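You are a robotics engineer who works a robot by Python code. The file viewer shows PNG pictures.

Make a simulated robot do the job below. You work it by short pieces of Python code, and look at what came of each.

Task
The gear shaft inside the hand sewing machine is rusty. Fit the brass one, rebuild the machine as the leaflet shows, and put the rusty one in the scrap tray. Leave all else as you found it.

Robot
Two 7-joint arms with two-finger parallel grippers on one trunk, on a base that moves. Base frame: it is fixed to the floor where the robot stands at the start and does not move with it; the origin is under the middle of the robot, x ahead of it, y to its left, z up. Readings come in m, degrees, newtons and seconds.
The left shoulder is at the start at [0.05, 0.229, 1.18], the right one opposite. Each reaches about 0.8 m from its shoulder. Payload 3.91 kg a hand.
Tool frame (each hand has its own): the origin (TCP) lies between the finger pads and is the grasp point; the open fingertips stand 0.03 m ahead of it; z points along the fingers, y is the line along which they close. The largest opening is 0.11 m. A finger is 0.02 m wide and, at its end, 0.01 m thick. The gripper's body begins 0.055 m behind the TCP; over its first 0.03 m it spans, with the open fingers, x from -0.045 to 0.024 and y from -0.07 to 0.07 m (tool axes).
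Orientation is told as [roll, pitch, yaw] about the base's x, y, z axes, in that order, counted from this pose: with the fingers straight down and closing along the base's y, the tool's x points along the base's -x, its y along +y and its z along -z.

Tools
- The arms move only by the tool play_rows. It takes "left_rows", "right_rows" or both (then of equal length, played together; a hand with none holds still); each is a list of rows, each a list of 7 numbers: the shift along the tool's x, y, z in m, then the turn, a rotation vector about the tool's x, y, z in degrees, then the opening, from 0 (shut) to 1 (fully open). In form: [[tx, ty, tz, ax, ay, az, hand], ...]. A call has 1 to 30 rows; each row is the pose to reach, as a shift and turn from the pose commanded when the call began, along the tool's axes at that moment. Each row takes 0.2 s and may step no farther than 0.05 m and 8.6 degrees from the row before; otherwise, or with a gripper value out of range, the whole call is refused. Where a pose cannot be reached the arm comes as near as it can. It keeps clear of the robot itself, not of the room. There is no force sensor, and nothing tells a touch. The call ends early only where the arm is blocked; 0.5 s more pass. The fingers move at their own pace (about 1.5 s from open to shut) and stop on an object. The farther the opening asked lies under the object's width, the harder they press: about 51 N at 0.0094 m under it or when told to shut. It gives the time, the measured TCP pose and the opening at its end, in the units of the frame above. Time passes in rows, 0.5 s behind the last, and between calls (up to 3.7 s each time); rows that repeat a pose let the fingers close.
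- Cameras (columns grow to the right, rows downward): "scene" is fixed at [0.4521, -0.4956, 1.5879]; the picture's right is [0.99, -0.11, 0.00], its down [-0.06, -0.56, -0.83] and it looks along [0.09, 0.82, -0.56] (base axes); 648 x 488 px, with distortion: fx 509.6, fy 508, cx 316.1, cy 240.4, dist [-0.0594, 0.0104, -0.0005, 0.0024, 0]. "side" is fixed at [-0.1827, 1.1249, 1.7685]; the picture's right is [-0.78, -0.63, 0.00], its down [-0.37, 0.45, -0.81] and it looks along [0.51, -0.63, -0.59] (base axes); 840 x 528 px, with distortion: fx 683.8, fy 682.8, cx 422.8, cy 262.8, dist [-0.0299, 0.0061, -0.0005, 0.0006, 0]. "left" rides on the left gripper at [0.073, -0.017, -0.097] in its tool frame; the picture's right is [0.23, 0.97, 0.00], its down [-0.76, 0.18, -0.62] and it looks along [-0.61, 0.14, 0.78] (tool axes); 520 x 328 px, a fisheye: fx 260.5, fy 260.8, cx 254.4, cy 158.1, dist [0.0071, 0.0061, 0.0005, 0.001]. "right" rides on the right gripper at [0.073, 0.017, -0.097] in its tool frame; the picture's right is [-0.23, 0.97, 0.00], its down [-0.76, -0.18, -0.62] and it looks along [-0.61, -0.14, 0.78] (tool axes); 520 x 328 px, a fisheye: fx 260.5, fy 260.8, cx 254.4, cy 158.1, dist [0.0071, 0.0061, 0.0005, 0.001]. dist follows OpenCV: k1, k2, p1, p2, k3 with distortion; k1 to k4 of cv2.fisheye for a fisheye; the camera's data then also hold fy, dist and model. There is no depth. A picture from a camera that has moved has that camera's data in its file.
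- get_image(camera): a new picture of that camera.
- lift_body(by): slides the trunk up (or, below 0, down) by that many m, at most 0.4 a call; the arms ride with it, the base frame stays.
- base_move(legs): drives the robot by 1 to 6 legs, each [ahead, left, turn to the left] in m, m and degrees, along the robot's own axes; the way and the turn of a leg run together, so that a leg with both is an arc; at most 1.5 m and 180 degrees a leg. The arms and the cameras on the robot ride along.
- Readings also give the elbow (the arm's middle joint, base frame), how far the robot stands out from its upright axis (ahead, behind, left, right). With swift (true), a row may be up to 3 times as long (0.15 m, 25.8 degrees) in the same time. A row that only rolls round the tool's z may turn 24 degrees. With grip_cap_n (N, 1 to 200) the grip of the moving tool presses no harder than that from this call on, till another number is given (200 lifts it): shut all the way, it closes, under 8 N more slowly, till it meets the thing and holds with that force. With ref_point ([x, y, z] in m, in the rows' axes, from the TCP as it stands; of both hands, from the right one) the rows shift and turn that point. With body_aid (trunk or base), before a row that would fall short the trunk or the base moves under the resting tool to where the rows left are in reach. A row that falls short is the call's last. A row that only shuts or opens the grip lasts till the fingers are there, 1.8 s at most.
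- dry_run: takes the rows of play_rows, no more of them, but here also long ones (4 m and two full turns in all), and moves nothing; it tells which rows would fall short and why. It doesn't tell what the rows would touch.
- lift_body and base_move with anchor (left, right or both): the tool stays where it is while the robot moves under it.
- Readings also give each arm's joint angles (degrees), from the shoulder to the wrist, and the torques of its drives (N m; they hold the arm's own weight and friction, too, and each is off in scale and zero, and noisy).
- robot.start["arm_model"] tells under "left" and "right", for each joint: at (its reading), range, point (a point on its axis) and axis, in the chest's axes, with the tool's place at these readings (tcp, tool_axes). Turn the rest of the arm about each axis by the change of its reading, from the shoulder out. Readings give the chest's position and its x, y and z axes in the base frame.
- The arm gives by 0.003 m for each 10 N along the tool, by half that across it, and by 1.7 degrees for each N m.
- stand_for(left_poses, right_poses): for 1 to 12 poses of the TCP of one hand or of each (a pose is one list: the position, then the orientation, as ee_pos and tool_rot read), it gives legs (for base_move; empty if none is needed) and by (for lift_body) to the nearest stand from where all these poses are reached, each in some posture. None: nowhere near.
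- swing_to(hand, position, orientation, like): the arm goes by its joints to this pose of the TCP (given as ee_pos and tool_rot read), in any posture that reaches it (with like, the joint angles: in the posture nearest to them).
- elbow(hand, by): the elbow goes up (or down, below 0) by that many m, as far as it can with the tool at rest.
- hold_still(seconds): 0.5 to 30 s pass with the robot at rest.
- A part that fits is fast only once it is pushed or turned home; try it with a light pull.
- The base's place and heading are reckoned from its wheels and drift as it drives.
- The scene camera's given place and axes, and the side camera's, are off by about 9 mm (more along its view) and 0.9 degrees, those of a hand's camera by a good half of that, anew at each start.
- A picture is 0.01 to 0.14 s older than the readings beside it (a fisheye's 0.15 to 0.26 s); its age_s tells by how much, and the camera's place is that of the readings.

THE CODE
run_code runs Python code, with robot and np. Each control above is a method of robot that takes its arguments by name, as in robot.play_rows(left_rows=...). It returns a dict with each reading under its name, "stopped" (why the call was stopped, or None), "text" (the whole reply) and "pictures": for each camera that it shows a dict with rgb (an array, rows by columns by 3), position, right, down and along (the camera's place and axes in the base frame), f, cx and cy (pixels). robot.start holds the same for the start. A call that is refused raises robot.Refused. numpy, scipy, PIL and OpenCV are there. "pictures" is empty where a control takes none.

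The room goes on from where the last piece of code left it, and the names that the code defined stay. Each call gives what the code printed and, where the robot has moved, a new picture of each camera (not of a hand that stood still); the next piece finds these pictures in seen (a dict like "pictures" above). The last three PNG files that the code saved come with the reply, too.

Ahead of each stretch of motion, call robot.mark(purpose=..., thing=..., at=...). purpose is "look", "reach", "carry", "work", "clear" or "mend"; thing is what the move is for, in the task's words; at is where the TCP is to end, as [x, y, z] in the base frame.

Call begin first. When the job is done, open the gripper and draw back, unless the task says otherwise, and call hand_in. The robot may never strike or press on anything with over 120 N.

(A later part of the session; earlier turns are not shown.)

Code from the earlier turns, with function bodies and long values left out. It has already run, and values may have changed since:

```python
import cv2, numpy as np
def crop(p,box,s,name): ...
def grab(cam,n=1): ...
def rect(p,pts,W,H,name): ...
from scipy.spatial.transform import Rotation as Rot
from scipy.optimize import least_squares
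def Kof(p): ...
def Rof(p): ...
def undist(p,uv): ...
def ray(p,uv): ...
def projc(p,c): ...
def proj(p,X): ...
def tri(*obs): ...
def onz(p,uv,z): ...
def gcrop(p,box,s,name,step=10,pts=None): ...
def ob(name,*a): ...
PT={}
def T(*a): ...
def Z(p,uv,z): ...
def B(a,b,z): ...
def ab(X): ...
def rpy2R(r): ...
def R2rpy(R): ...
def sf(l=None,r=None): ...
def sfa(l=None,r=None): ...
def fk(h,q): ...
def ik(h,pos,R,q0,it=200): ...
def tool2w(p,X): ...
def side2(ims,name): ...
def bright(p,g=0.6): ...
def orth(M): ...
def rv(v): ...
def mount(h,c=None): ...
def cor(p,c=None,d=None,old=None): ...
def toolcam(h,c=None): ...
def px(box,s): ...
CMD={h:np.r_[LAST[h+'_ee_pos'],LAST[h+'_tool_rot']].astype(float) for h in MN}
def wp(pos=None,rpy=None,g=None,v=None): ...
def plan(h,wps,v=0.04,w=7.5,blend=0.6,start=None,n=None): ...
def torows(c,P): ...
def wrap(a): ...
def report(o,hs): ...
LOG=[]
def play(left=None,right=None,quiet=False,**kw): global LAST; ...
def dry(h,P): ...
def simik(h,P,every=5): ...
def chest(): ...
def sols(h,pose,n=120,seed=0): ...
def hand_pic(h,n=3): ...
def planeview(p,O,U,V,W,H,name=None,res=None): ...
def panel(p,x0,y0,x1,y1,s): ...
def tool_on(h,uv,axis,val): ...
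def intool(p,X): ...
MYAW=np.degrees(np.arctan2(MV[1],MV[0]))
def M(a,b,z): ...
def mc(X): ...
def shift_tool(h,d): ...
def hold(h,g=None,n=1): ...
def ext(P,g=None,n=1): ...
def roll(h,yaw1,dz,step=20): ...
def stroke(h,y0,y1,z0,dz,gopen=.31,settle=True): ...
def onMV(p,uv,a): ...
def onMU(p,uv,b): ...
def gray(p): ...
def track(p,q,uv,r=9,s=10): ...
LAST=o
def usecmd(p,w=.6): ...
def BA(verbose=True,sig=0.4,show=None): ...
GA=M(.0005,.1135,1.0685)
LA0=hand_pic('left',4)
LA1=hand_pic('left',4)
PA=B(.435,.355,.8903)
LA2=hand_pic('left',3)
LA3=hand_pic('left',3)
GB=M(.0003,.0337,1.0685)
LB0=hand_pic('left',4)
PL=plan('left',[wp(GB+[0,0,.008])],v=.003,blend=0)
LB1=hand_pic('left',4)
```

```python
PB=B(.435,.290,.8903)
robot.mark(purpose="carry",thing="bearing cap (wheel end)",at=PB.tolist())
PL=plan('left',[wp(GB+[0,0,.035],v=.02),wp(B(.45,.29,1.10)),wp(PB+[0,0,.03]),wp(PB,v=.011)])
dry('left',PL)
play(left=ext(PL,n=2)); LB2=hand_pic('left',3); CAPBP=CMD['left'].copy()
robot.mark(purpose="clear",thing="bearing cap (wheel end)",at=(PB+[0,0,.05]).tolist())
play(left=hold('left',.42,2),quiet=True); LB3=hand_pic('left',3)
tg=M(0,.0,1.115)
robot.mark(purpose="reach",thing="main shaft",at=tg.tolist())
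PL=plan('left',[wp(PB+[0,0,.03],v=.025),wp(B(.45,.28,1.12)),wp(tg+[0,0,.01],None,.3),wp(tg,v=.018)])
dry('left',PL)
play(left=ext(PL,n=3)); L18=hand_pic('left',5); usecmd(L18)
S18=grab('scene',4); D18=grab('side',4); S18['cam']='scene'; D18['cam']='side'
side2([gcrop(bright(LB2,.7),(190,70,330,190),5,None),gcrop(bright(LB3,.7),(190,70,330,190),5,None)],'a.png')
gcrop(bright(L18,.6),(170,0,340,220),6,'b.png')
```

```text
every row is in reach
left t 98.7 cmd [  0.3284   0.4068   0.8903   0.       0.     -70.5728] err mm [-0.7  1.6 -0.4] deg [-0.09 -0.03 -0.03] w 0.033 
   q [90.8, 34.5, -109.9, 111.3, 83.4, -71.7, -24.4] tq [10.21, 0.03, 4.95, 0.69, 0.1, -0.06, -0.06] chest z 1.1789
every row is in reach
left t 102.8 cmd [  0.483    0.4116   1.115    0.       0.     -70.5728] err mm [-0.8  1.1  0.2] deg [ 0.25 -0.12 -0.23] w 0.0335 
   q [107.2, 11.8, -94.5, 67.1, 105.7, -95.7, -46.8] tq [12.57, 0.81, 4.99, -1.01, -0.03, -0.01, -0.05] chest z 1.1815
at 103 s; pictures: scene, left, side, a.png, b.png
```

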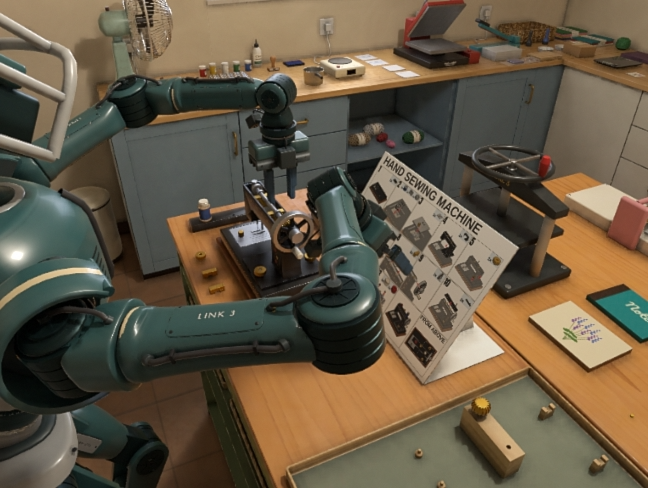

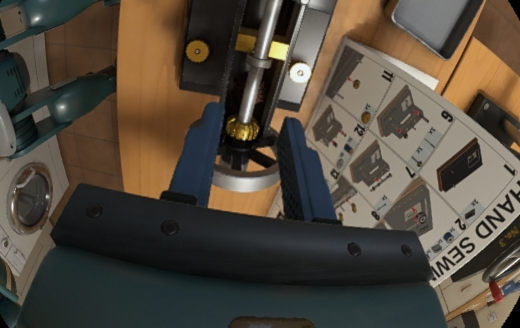

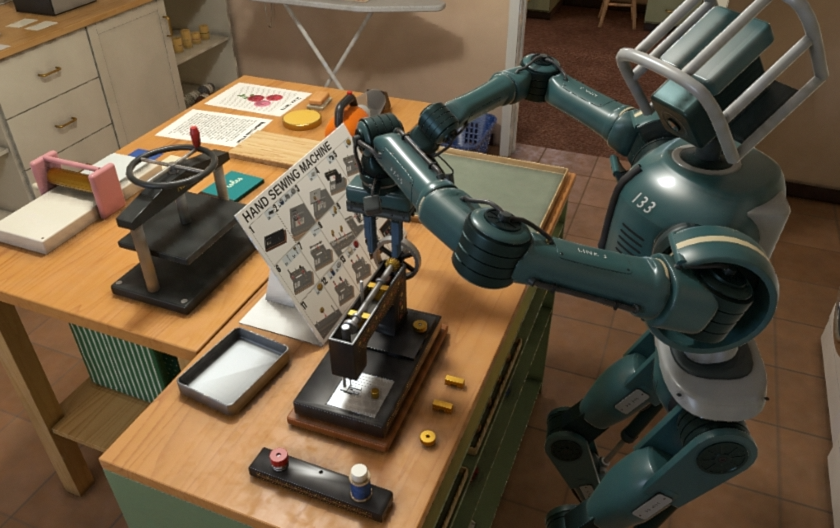

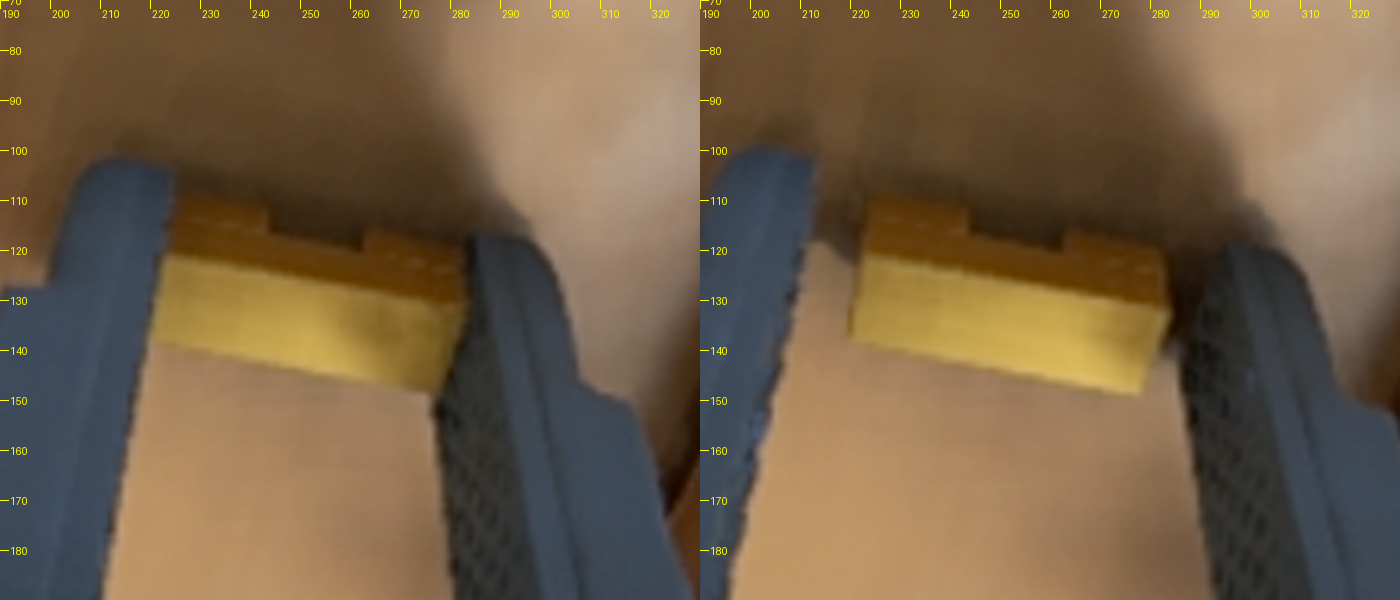

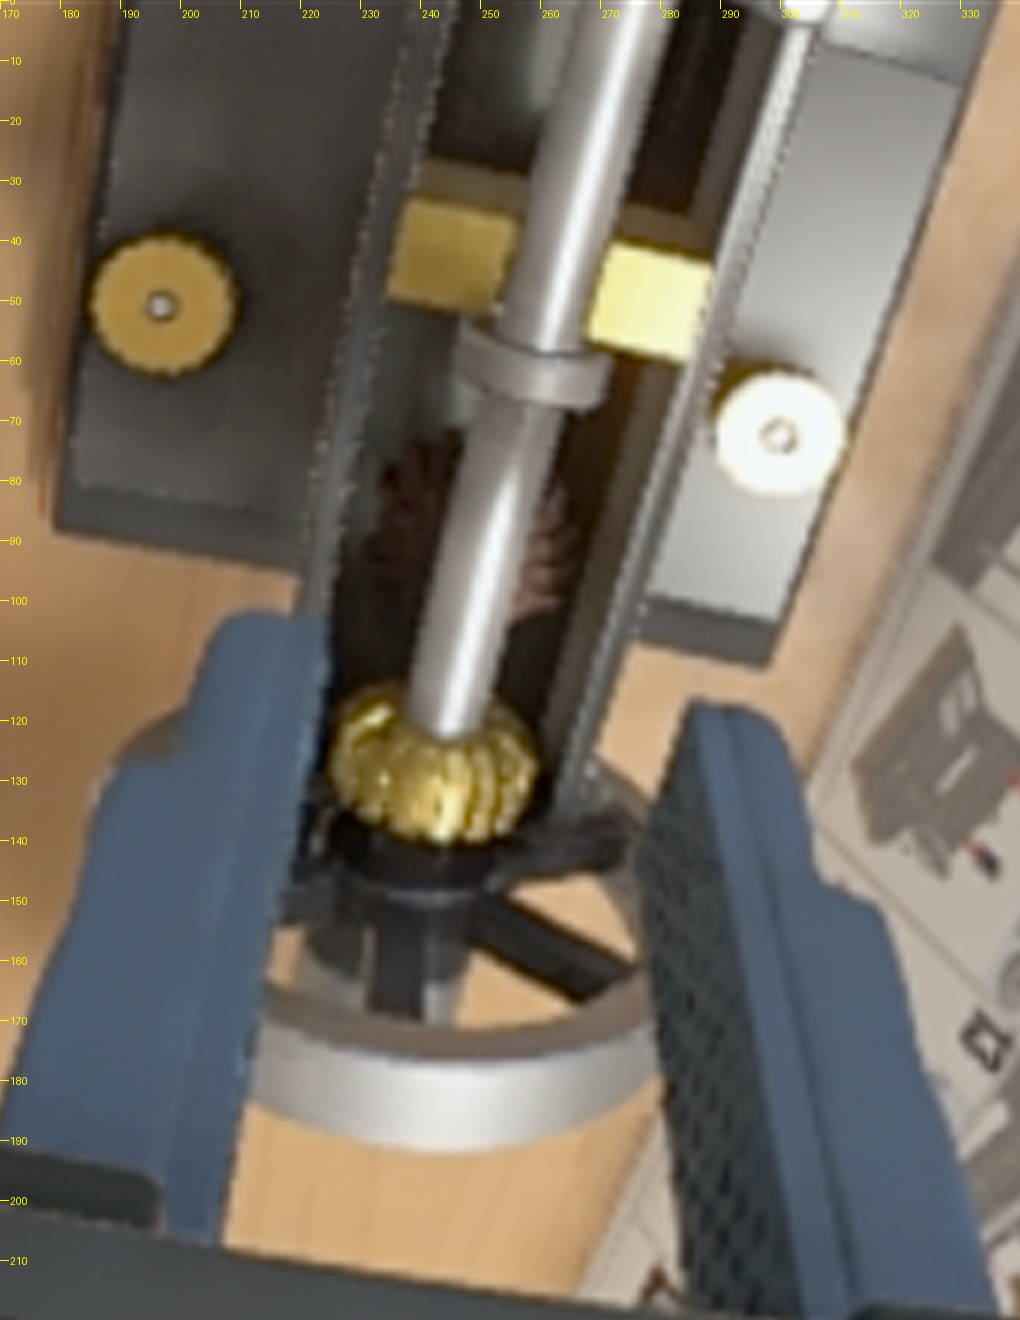

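```python
u=px((170,0),6)
ob('bnut',(L18,u(161,305))); ob('bnut2',(L18,u(779,435)))
for p in (LA0,LA1,LB0,LB1): usecmd(p)
ub=px((190,10),5); ua=px((190,30),5)
ob('stud',(LB1,ub(1240-700,367)),(LA1,ua(1029-700,872))); ob('bnut2',(LB1,ub(1233-700,517)),(LA1,ua(1133-700,689))); ob('needle',(LA1,ua(1127-700,45)))
BA(show=['bnut','bnut2','stud','needle'])
zc=1.036
for n,uv in dict(shL=u(548,90),shR=u(648,90),sh2L=u(412,680),sh2R=u(495,680),colL=u(457,345),colR=u(609,385),bgL=u(330,745),bgR=u(538,775),wLo=u(390,90),wLi=u(432,90),wRi=u(712,260),wRo=u(745,260),wLi2=u(335,560),wRi2=u(620,560),lbA=u(405,195),lbB=u(388,298),lbC=u(688,362),lbD=u(712,265)).items(): print(n,mc(Z(L18,uv,zc)))
print('wheel top edges',mc(Z(L18,u(450,1060),1.077)),mc(Z(L18,u(440,1152),1.077)))
print('bevel',mc(Z(L18,u(440,740),1.040)),mc(Z(L18,u(435,845),1.049)))
for z in (1.02,1.01,1.0,.99): print(z,'rusty',mc(Z(L18,u(365,520),z)),mc(Z(L18,u(572,545),z)),mc(Z(L18,u(450,430),z)),mc(Z(L18,u(520,615),z)),'|',mc(Z(LB0,ub(322,765),z)),mc(Z(LB0,ub(280,800),z)))
def enh(p,k=4,g=.6):
    q=dict(p); q['rgb']=(255*np.clip(p['rgb']/255.*k,0,1)**g).astype(np.uint8); return q
side2([gcrop(enh(L18),(215,50,285,130),9,None),gcrop(enh(LB0),(205,130,275,210),9,None)],'a.png')
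```

```text
bnut [-0.0603 -0.0103  0.9277] [[0.1, -0.1], [0.2, 0.2], [0.1, 0.1], [-0.1, 0.0], [0.0, 0.3], [0.1, 0.1], [-0.3, -0.1], [0.2, 0.2], [-0.0, -0.1]]
bnut2 [ 0.0598 -0.0111  0.9277] [[0.1, 0.2], [0.3, 0.0], [-0.2, 0.2], [0.1, -0.1], [0.1, 0.3], [-0.1, -0.0], [-0.1, -0.2]]
needle [0.0009 0.1636 1.0482] [[0.0, -0.3], [0.0, -0.1], [0.3, 0.1], [0.0, 0.2]]
stud [0.0121 0.0737 1.0709] [[0.0, 0.1], [-0.2, -0.1], [0.1, -0.2], [-0.1, -0.1], [0.1, -0.1], [-0.1, -0.0]]
left [ 2.8   0.83 -1.03] [-0.2   0.11  0.19] fing [[0.2, -0.5], [-0.2, 0.9], [0.0, 0.4], [-0.3, -0.5], [0.7, 0.3], [-0.6, -0.1]]
right [-2.89 -8.48  4.94] [-0.08 -0.14 -0.45] fing [[-0.4, -0.7], [0.5, 0.1], [-0.3, -0.3], [-0.1, 1.0]]
left d [-0.61  0.36  0.03  0.07  0.02 -0.04] vs cmd [-0.6  0.2  0.2] [ 0.13  0.08 -0.05]
left d [ 0.55 -0.25  1.31  0.01  0.    0.04] vs cmd [ 0.8 -0.6  4.2] [-0.18 -0.07  0.11]
left d [ 0.27 -0.    0.14  0.   -0.07 -0.04] vs cmd [-0.1  0.4  0.2] [ 0.11 -0.12 -0.13]
left d [-0.33  0.49 -0.24 -0.03  0.04 -0.02] vs cmd [-0.6  0.8  0.6] [-0.06  0.03 -0.03]
left d [ 0.07 -0.73 -0.12  0.04  0.05 -0.05] vs cmd [ 0.3 -0.9 -0. ] [ 0.14  0.13 -0.02]
shL [-0.0056  0.0556  1.036 ]
shR [0.0049 0.0582 1.036 ]
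sh2L [-0.0052 -0.0209  1.036 ]
sh2R [ 0.0053 -0.0186  1.036 ]
colL [-0.0089  0.0241  1.036 ]
colR [0.0095 0.0232 1.036 ]
bgL [-0.0139 -0.0328  1.036 ]
bgR [ 0.0141 -0.0315  1.036 ]
wLo [-0.0224  0.0519  1.036 ]
wLi [-0.0179  0.0528  1.036 ]
wRi [0.017  0.0409 1.036 ]
wRo [0.0207 0.0419 1.036 ]
wLi2 [-0.0178 -0.0062  1.036 ]
wRi2 [0.0165 0.0014 1.036 ]
lbA [-0.0183  0.0404  1.036 ]
lbB [-0.0178  0.028   1.036 ]
lbC [0.0177 0.0282 1.036 ]
lbD [0.0172 0.0403 1.036 ]
wheel top edges [ 0.0062 -0.0474  1.077 ] [ 0.0081 -0.063   1.077 ]
bevel [-0.0002 -0.0266  1.04  ] [ 0.0015 -0.0367  1.049 ]
1.02 rusty [-0.015 -0.007  1.02 ] [ 0.0127 -0.0046  1.02  ] [-0.0066  0.0078  1.02  ] [ 0.0083 -0.0164  1.02  ] | [ 0.0122 -0.0084  1.02  ] [ 0.0076 -0.0164  1.02  ]
1.01 rusty [-0.015  -0.0113  1.01  ] [ 0.0142 -0.0088  1.01  ] [-0.0061  0.0043  1.01  ] [ 0.0096 -0.0212  1.01  ] | [ 0.0141 -0.0165  1.01  ] [ 0.0092 -0.0251  1.01  ]
1.0 rusty [-0.0149 -0.0156  1.    ] [ 0.0156 -0.013   1.    ] [-0.0057  0.0008  1.    ] [ 0.0108 -0.026   1.    ] | [ 0.016  -0.0246  1.    ] [ 0.0108 -0.0337  1.    ]
0.99 rusty [-0.0149 -0.0199  0.99  ] [ 0.0171 -0.0172  0.99  ] [-0.0052 -0.0028  0.99  ] [ 0.0121 -0.0308  0.99  ] | [ 0.0179 -0.0326  0.99  ] [ 0.0124 -0.0423  0.99  ]
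at 103 s; pictures: a.png
```

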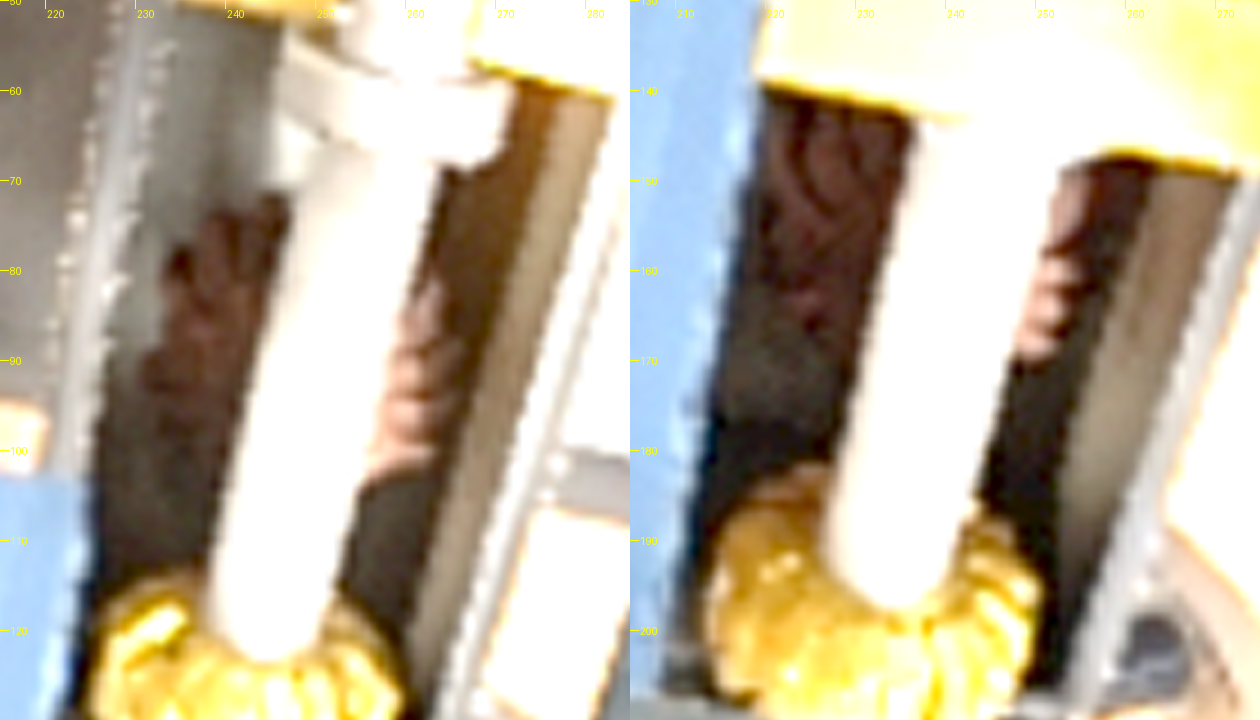

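```python
GS=M(-.0002,-.001,1.0592)
robot.mark(purpose="reach",thing="main shaft",at=GS.tolist())
PL=plan('left',[wp(GS+[0,0,.016],None,.116)],v=.014)
play(left=ext(PL,n=3)); L19=hand_pic('left',4); usecmd(L19)
w=LAST['left_gripper_width']/2
pp=[tool2w(L19,(sx*.01,sy*ww,.03+.009))[0] for sx in (1,-1) for sy in (1,-1) for ww in (w,w+.01)]
gcrop(bright(L19,.6),(190,30,320,200),7,'a.png',pts=proj(cor(L19),pp))
print([tool_on('left',px((100,0),5)(*a),0,.01) for a in ((463,625),(410,628),(1060,742),(1112,763))])
```

```text
left t 104.5 cmd [  0.4831   0.4106   1.0752   0.       0.     -70.5728] err mm [-2.2  2.2 -1.6] deg [ 0.07 -0.19  0.07] w 0.0125 
   q [104.5, 13.0, -97.2, 70.4, 104.4, -91.0, -45.5] tq [13.07, 0.32, 5.07, -1.2, 0.02, -0.06, -0.09] chest z 1.179
[array([ 0.01  , -0.0297,  0.003 ]), array([ 0.01  , -0.0343,  0.001 ]), array([0.01  , 0.0283, 0.0023]), array([0.01  , 0.0335, 0.0005])]
at 105 s; pictures: scene, left, side, a.png
```

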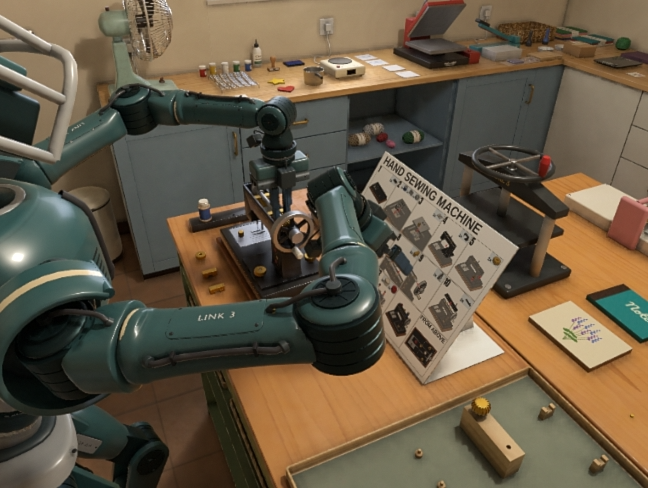

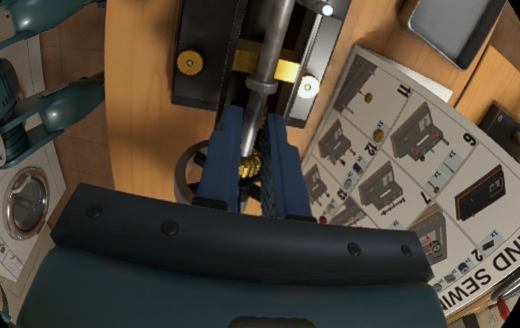

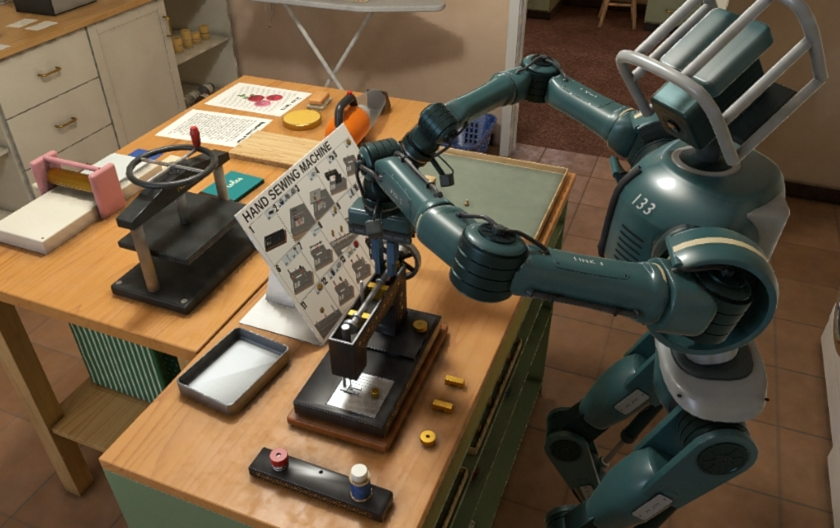

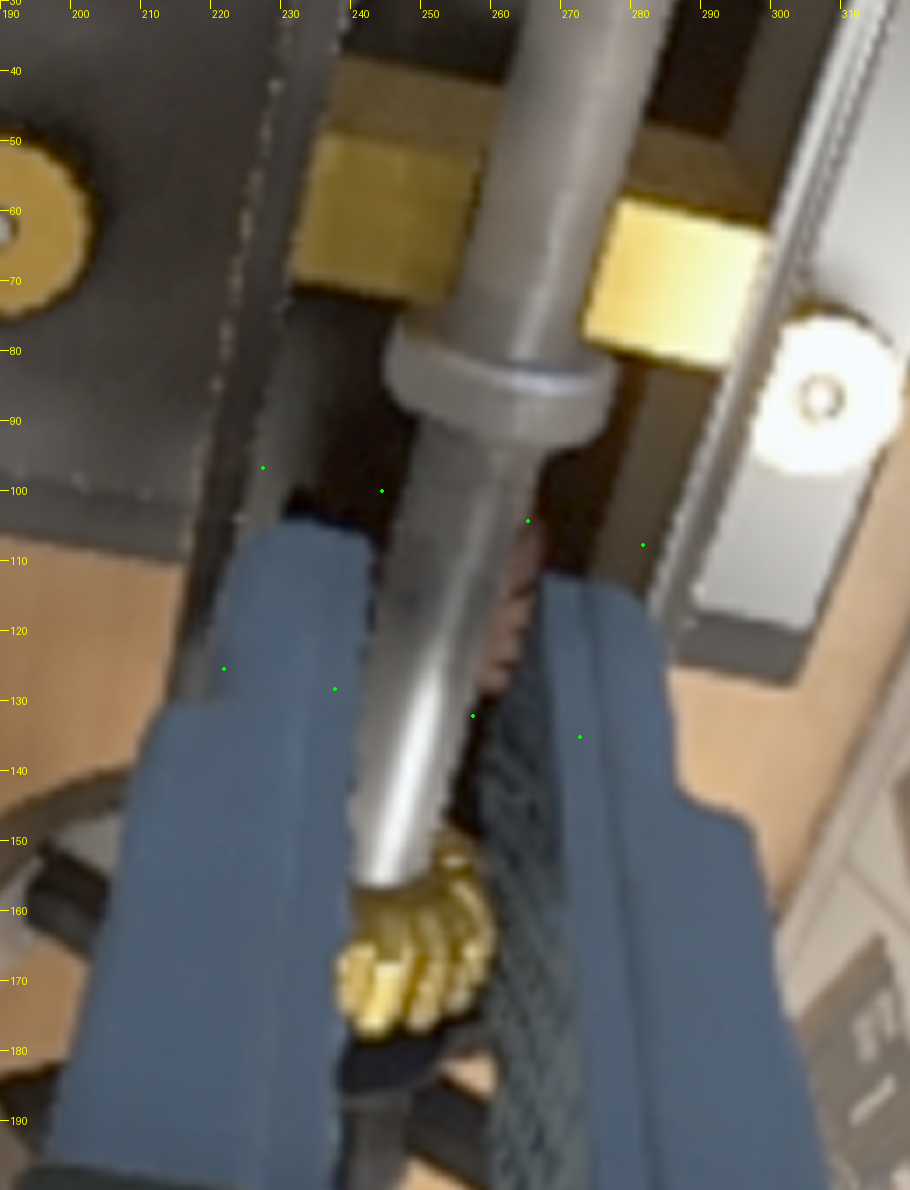

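```python
u=px((190,30),7)
def pnp(p,obs,w=1):
    X=np.array([PT[n] if isinstance(n,str) else n for n,_ in obs]); uv=np.array([b for _,b in obs])
    f=lambda d: np.r_[((proj(cor(p,None,d),X)-uv)/.3).ravel(),d[:3]/.002,d[3:]/np.radians(.15)]
    s=least_squares(f,np.zeros(6),x_scale=.001); p['d']=s.x
    print('res',np.round(s.fun[:-6]*.3,1),'vs cmd',np.round((p['tcp']+p['d'][:3]-p['cmd'][:3])*1000,1),np.round(Rot.from_matrix(rv(p['d'][3:])@p['Rt']@rpy2R(p['cmd'][3:]).T).as_rotvec(degrees=True),2))
for n,uv in dict(shL=u(412,470),shR=u(538,490),shL2=u(497,100),shR2=u(648,110),shL3=u(360,760),shR3=u(462,760),lbB=u(289,285),lbC=u(733,369),colL=u(384,365),colR=u(615,395),wL=u(250,470),wR=u(660,545)).items(): print(n,tool_on('left',uv,2,.039))
print(LAST['left_joint angles'])
gcrop(bright(L19,.6),(170,0,340,130),7,'a.png',pts=proj(cor(L19),[PT[k] for k in ('bnut','bnut2','stud')]))
```

```text
shL [ 0.0124 -0.0042  0.039 ]
shR [0.013  0.0063 0.039 ]
shL2 [ 0.0444 -0.0048  0.039 ]
shR2 [0.0464 0.0064 0.039 ]
shL3 [-0.017  -0.0026  0.039 ]
shR3 [-0.0149  0.0064  0.039 ]
lbB [ 0.0262 -0.0171  0.039 ]
lbC [0.0273 0.0189 0.039 ]
colL [ 0.0211 -0.0084  0.039 ]
colR [0.0228 0.0103 0.039 ]
wL [ 0.0095 -0.0173  0.039 ]
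wR [0.0104 0.0177 0.039 ]
[104.5, 13.0, -97.2, 70.4, 104.4, -91.0, -45.5]
at 105 s; pictures: a.png
```

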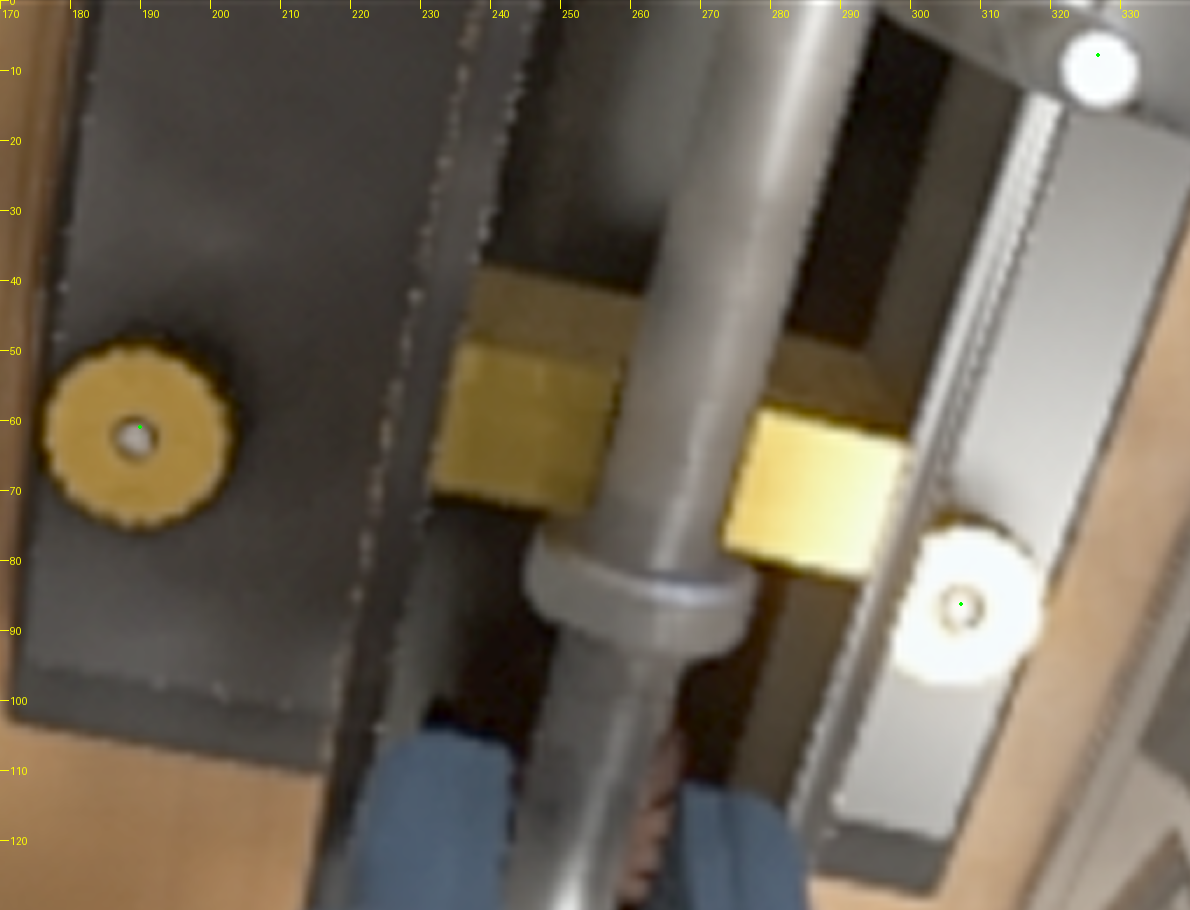

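```python
GS=M(.0006,-.001,1.0592)
robot.mark(purpose="reach",thing="main shaft",at=GS.tolist())
PL=plan('left',[wp(GS+[0,0,.012]),wp(GS)],v=.006,blend=0)
o=play(left=ext(PL,n=1))
L20=hand_pic('left',2)
if abs(o['left_ee_pos'][2]-GS[2])<.0035:
    play(left=hold('left',0,2),grip_cap_n=60); SHG=CMD['left'].copy()
    LS0=hand_pic('left',4)
    robot.mark(purpose="carry",thing="main shaft",at=(GS+[0,0,.007]).tolist())
    play(left=ext(plan('left',[wp(GS+[0,0,.007])],v=.0025,blend=0),n=3)); LS1=hand_pic('left',4)
    side2([gcrop(bright(LS0,.6),(170,10,320,215),4.6,None),gcrop(bright(LS1,.6),(170,10,320,215),4.6,None)],'a.png')
    S19=grab('scene',4); D19=grab('side',4)
    side2([gcrop(bright(S18,.7),(235,170,320,265),8,None),gcrop(bright(S19,.7),(235,170,320,265),8,None)],'b.png')
```

```text
left t 105.4 cmd [  0.4839   0.4108   1.0592   0.       0.     -70.5728] err mm [-0.5  0.6  0.2] deg [ 0.07 -0.19  0.07] w 0.0125 
   q [103.0, 13.0, -97.6, 70.8, 103.3, -89.7, -45.2] tq [12.76, 0.63, 5.09, -0.86, -0.08, 0.03, -0.05] chest z 1.179
left t 106.2 cmd [  0.4839   0.4108   1.0592   0.       0.     -70.5728] err mm [-0.7  0.5  0.3] deg [ 0.01 -0.32 -0.13] w 0.0091 
   q [103.0, 13.0, -97.6, 70.8, 103.3, -89.8, -45.2] tq [12.73, 0.12, 5.17, -1.21, -0.09, 0.03, -0.09] chest z 1.179
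left t 107.5 cmd [  0.4839   0.4108   1.0662   0.       0.     -70.5728] err mm [-0.1  1.   0.3] deg [ 0.26 -0.12  0.07] w 0.0091 
   q [103.6, 12.9, -97.1, 70.5, 103.6, -90.6, -45.3] tq [14.67, -0.08, 6.46, -1.33, 0.02, -0.02, -0.08] chest z 1.179
at 108 s; pictures: scene, left, side, a.png, b.png
```

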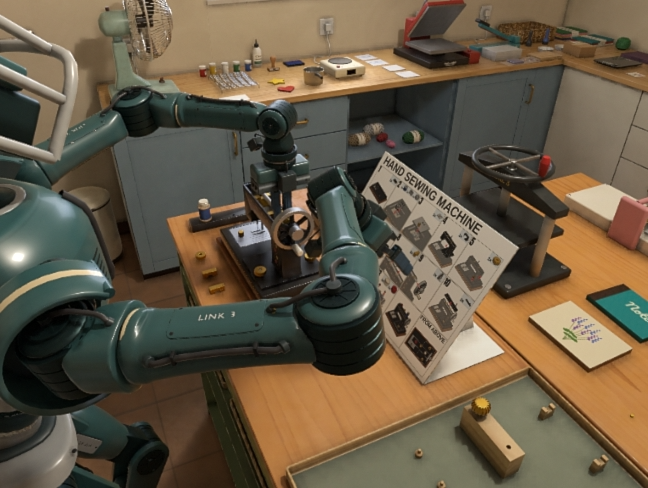

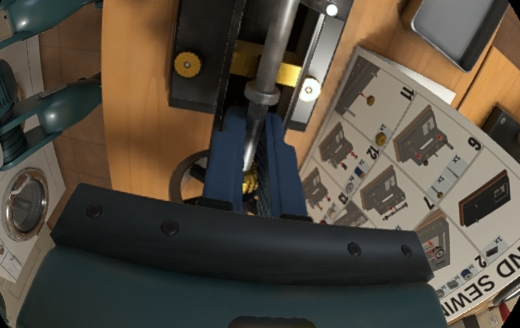

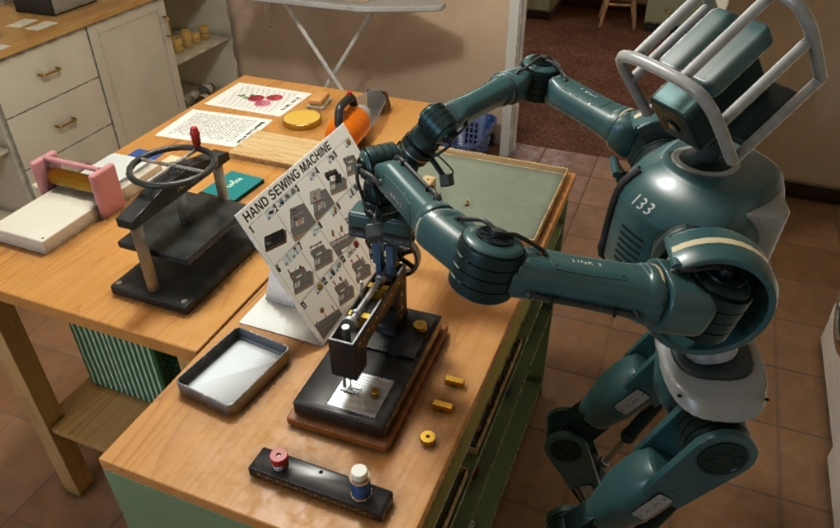

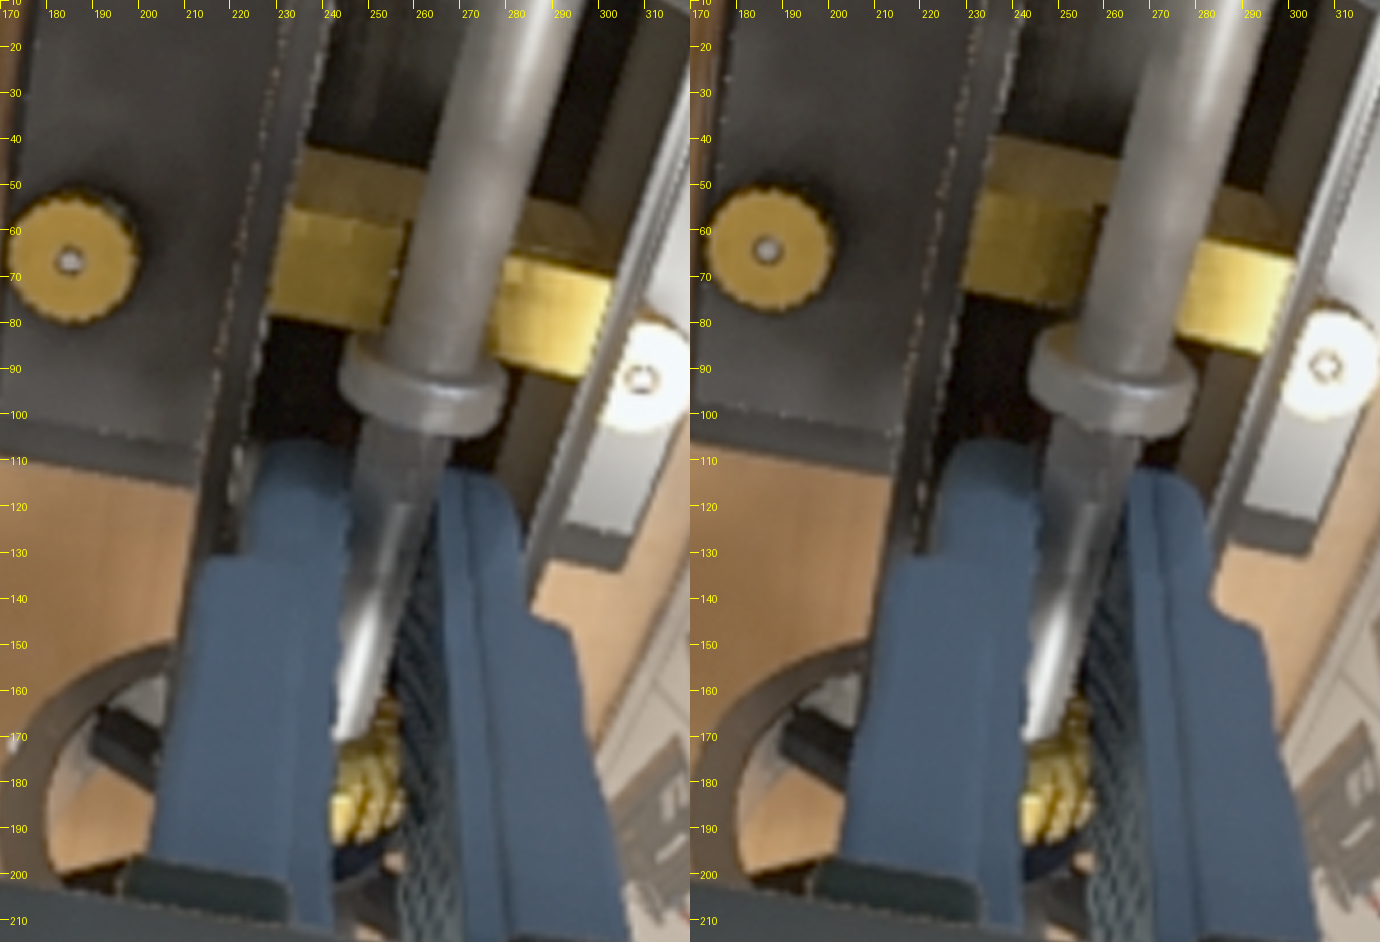

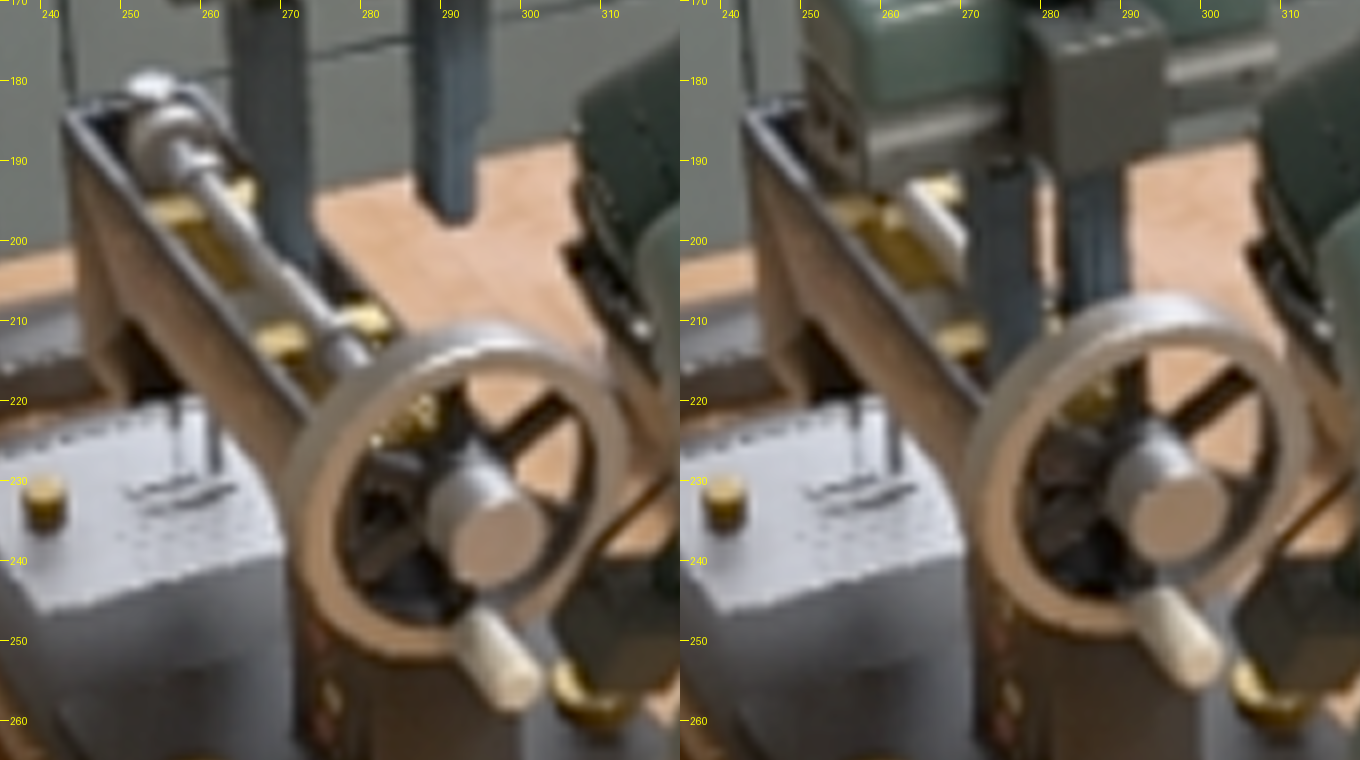

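```python
def rebase(h,n=60):
    E=[];seen_=set()
    for c,o in LOG[-n:]:
        if np.allclose(c[h],CMD[h]):
            key=tuple(o[h+'_ee_pos'])
            if key in seen_: continue
            seen_.add(key); E.append(np.r_[np.array(o[h+'_ee_pos'])-c[h][:3],Rot.from_matrix(rpy2R(o[h+'_tool_rot'])@rpy2R(c[h][3:]).T).as_rotvec(degrees=True)])
    E=np.array(E); print(len(E),E.mean(0),E.std(0)); return E.mean(0)
e=rebase('right')
CMD['right'][:3]+=e[:3]; CMD['right'][3:]=R2rpy(rv(np.radians(e[3:]))@rpy2R(CMD['right'][3:])); print(CMD['right'])
HOLD=B(.43,.46,1.125)
robot.mark(purpose="carry",thing="main shaft",at=HOLD.tolist())
PL=plan('left',[wp(GS+[0,0,.03],v=.008),wp(GS+[0,0,.072],v=.018),wp(M(-.09,.03,1.132),v=.03),wp(HOLD,v=.035)])
simik('left',PL); dry('left',PL)
play(left=ext(PL,n=1)); LS2=hand_pic('left',3)
print(track(LS1,LS2,[(262,97),(247,187),(246,170)],r=6))
PR=plan('right',[wp(M(0,-.15,1.16),[0,-15,25],.7),wp(M(.0,-.009,1.16),[0,0,MYAW],.32)])
simik('right',PR); dry('right',PR)
```

```text
25 [-0.0022 -0.0003  0.0027 -0.0218 -0.3226  0.1719] [0.0005 0.0006 0.0004 0.0441 0.0471 0.0336]
[  0.6473   0.2347   1.0727  -0.224  -36.268   30.304 ]
0 [  0.484   0.411   1.069   0.      0.    -70.573] [104.  13. -97.  70. 104. -91. -45.] 0 elbow [0.35  0.436 1.249]
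5 [  0.479   0.411   1.126   0.      0.    -70.573] [109.  12. -94.  67. 107. -97. -47.] 0 elbow [0.344 0.431 1.276]
10 [  0.357   0.452   1.13    0.      0.    -70.573] [112.  36. -93.  99. 109. -97. -39.] 0 elbow [0.268 0.537 1.277]
15 [  0.273   0.568   1.125   0.      0.    -70.573] [ 113.   58.  -94.  104.  106. -102.  -55.] 0 elbow [0.173 0.602 1.248]
every row is in reach
left t 111.1 cmd [  0.2728   0.5675   1.125    0.       0.     -70.5728] err mm [2.2 2.1 0.6] deg [ 0.16 -0.16 -0.13] w 0.0091 
   q [113.7, 57.8, -95.1, 103.1, 105.6, -101.5, -55.8] tq [10.25, -2.53, 6.55, -1.56, -0.03, -0.08, -0.12] chest z 1.1791
[[ 0.7535  0.1827  0.9462]
 [-0.0563  0.0749  0.9066]
 [ 0.1568 -0.0349  0.9822]]
0 [  0.636   0.238   1.081  -0.202 -34.204  29.789] [ 105.   43.  -99.  101. -109.   72. -116.] 0 elbow [ 0.457 -0.262  1.239]
5 [ 0.515  0.321  1.16   0.    -9.233 22.858] [ 112.   18.  -91.   80.  -79.   96. -110.] 0 elbow [ 0.473 -0.134  1.293]
8 [ 0.486  0.403  1.16   0.     0.    19.427] [ 110.   -2.  -91.   50.  -74.  102. -114.] 0 elbow [ 0.457 -0.025  1.285]
every row is in reach
at 111 s; pictures: scene, left, side
```

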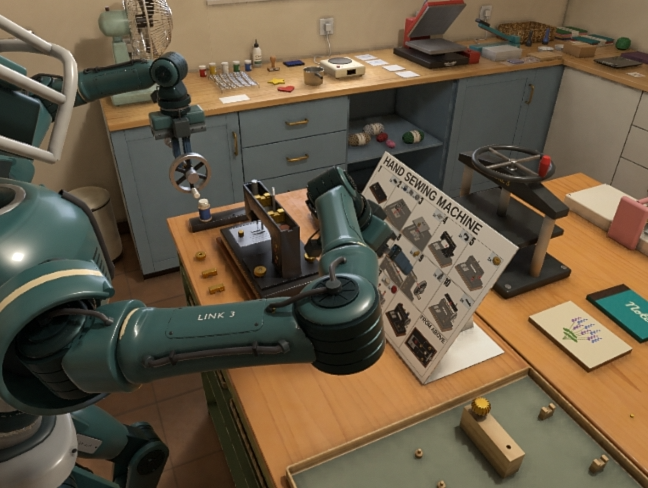

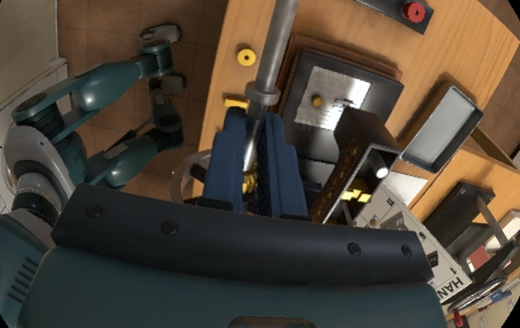

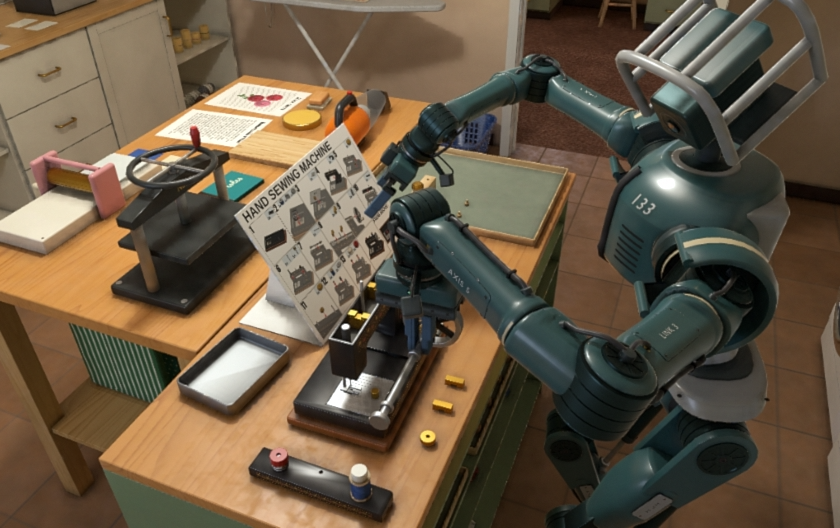

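```python
tg=M(.0,-.009,1.125)
robot.mark(purpose="reach",thing="rusty gear shaft",at=tg.tolist())
PR=plan('right',[wp(M(0,-.15,1.15),[0,-15,25],.65),wp(tg+[0,0,.02],[0,0,MYAW],.3),wp(tg,v=.02)])
dry('right',PR)
play(right=ext(PR,n=3)); R3=hand_pic('right',6); usecmd(R3,.4)
gcrop(enh(R3,1.3,.6),(130,10,430,220),5,'a.png',pts=proj(cor(R3),[PT[k] for k in ('bnut','bnut2','stud','needle','pknob','pl2')]+[M(0,-.009,1.021)]))
```

```text
every row is in reach
right t 114.4 cmd [ 0.486   0.4031  1.125   0.      0.     19.4272] err mm [ 5.8  2.4 -1.3] deg [-0.07  0.19  0.07] w 0.0327 
   q [106.0, -1.1, -90.5, 52.9, -76.4, 99.0, -113.1] tq [15.28, 1.75, 4.69, -1.15, 0.01, 0.09, -0.03] chest z 1.1791
at 114 s; pictures: scene, right, side, a.png
```

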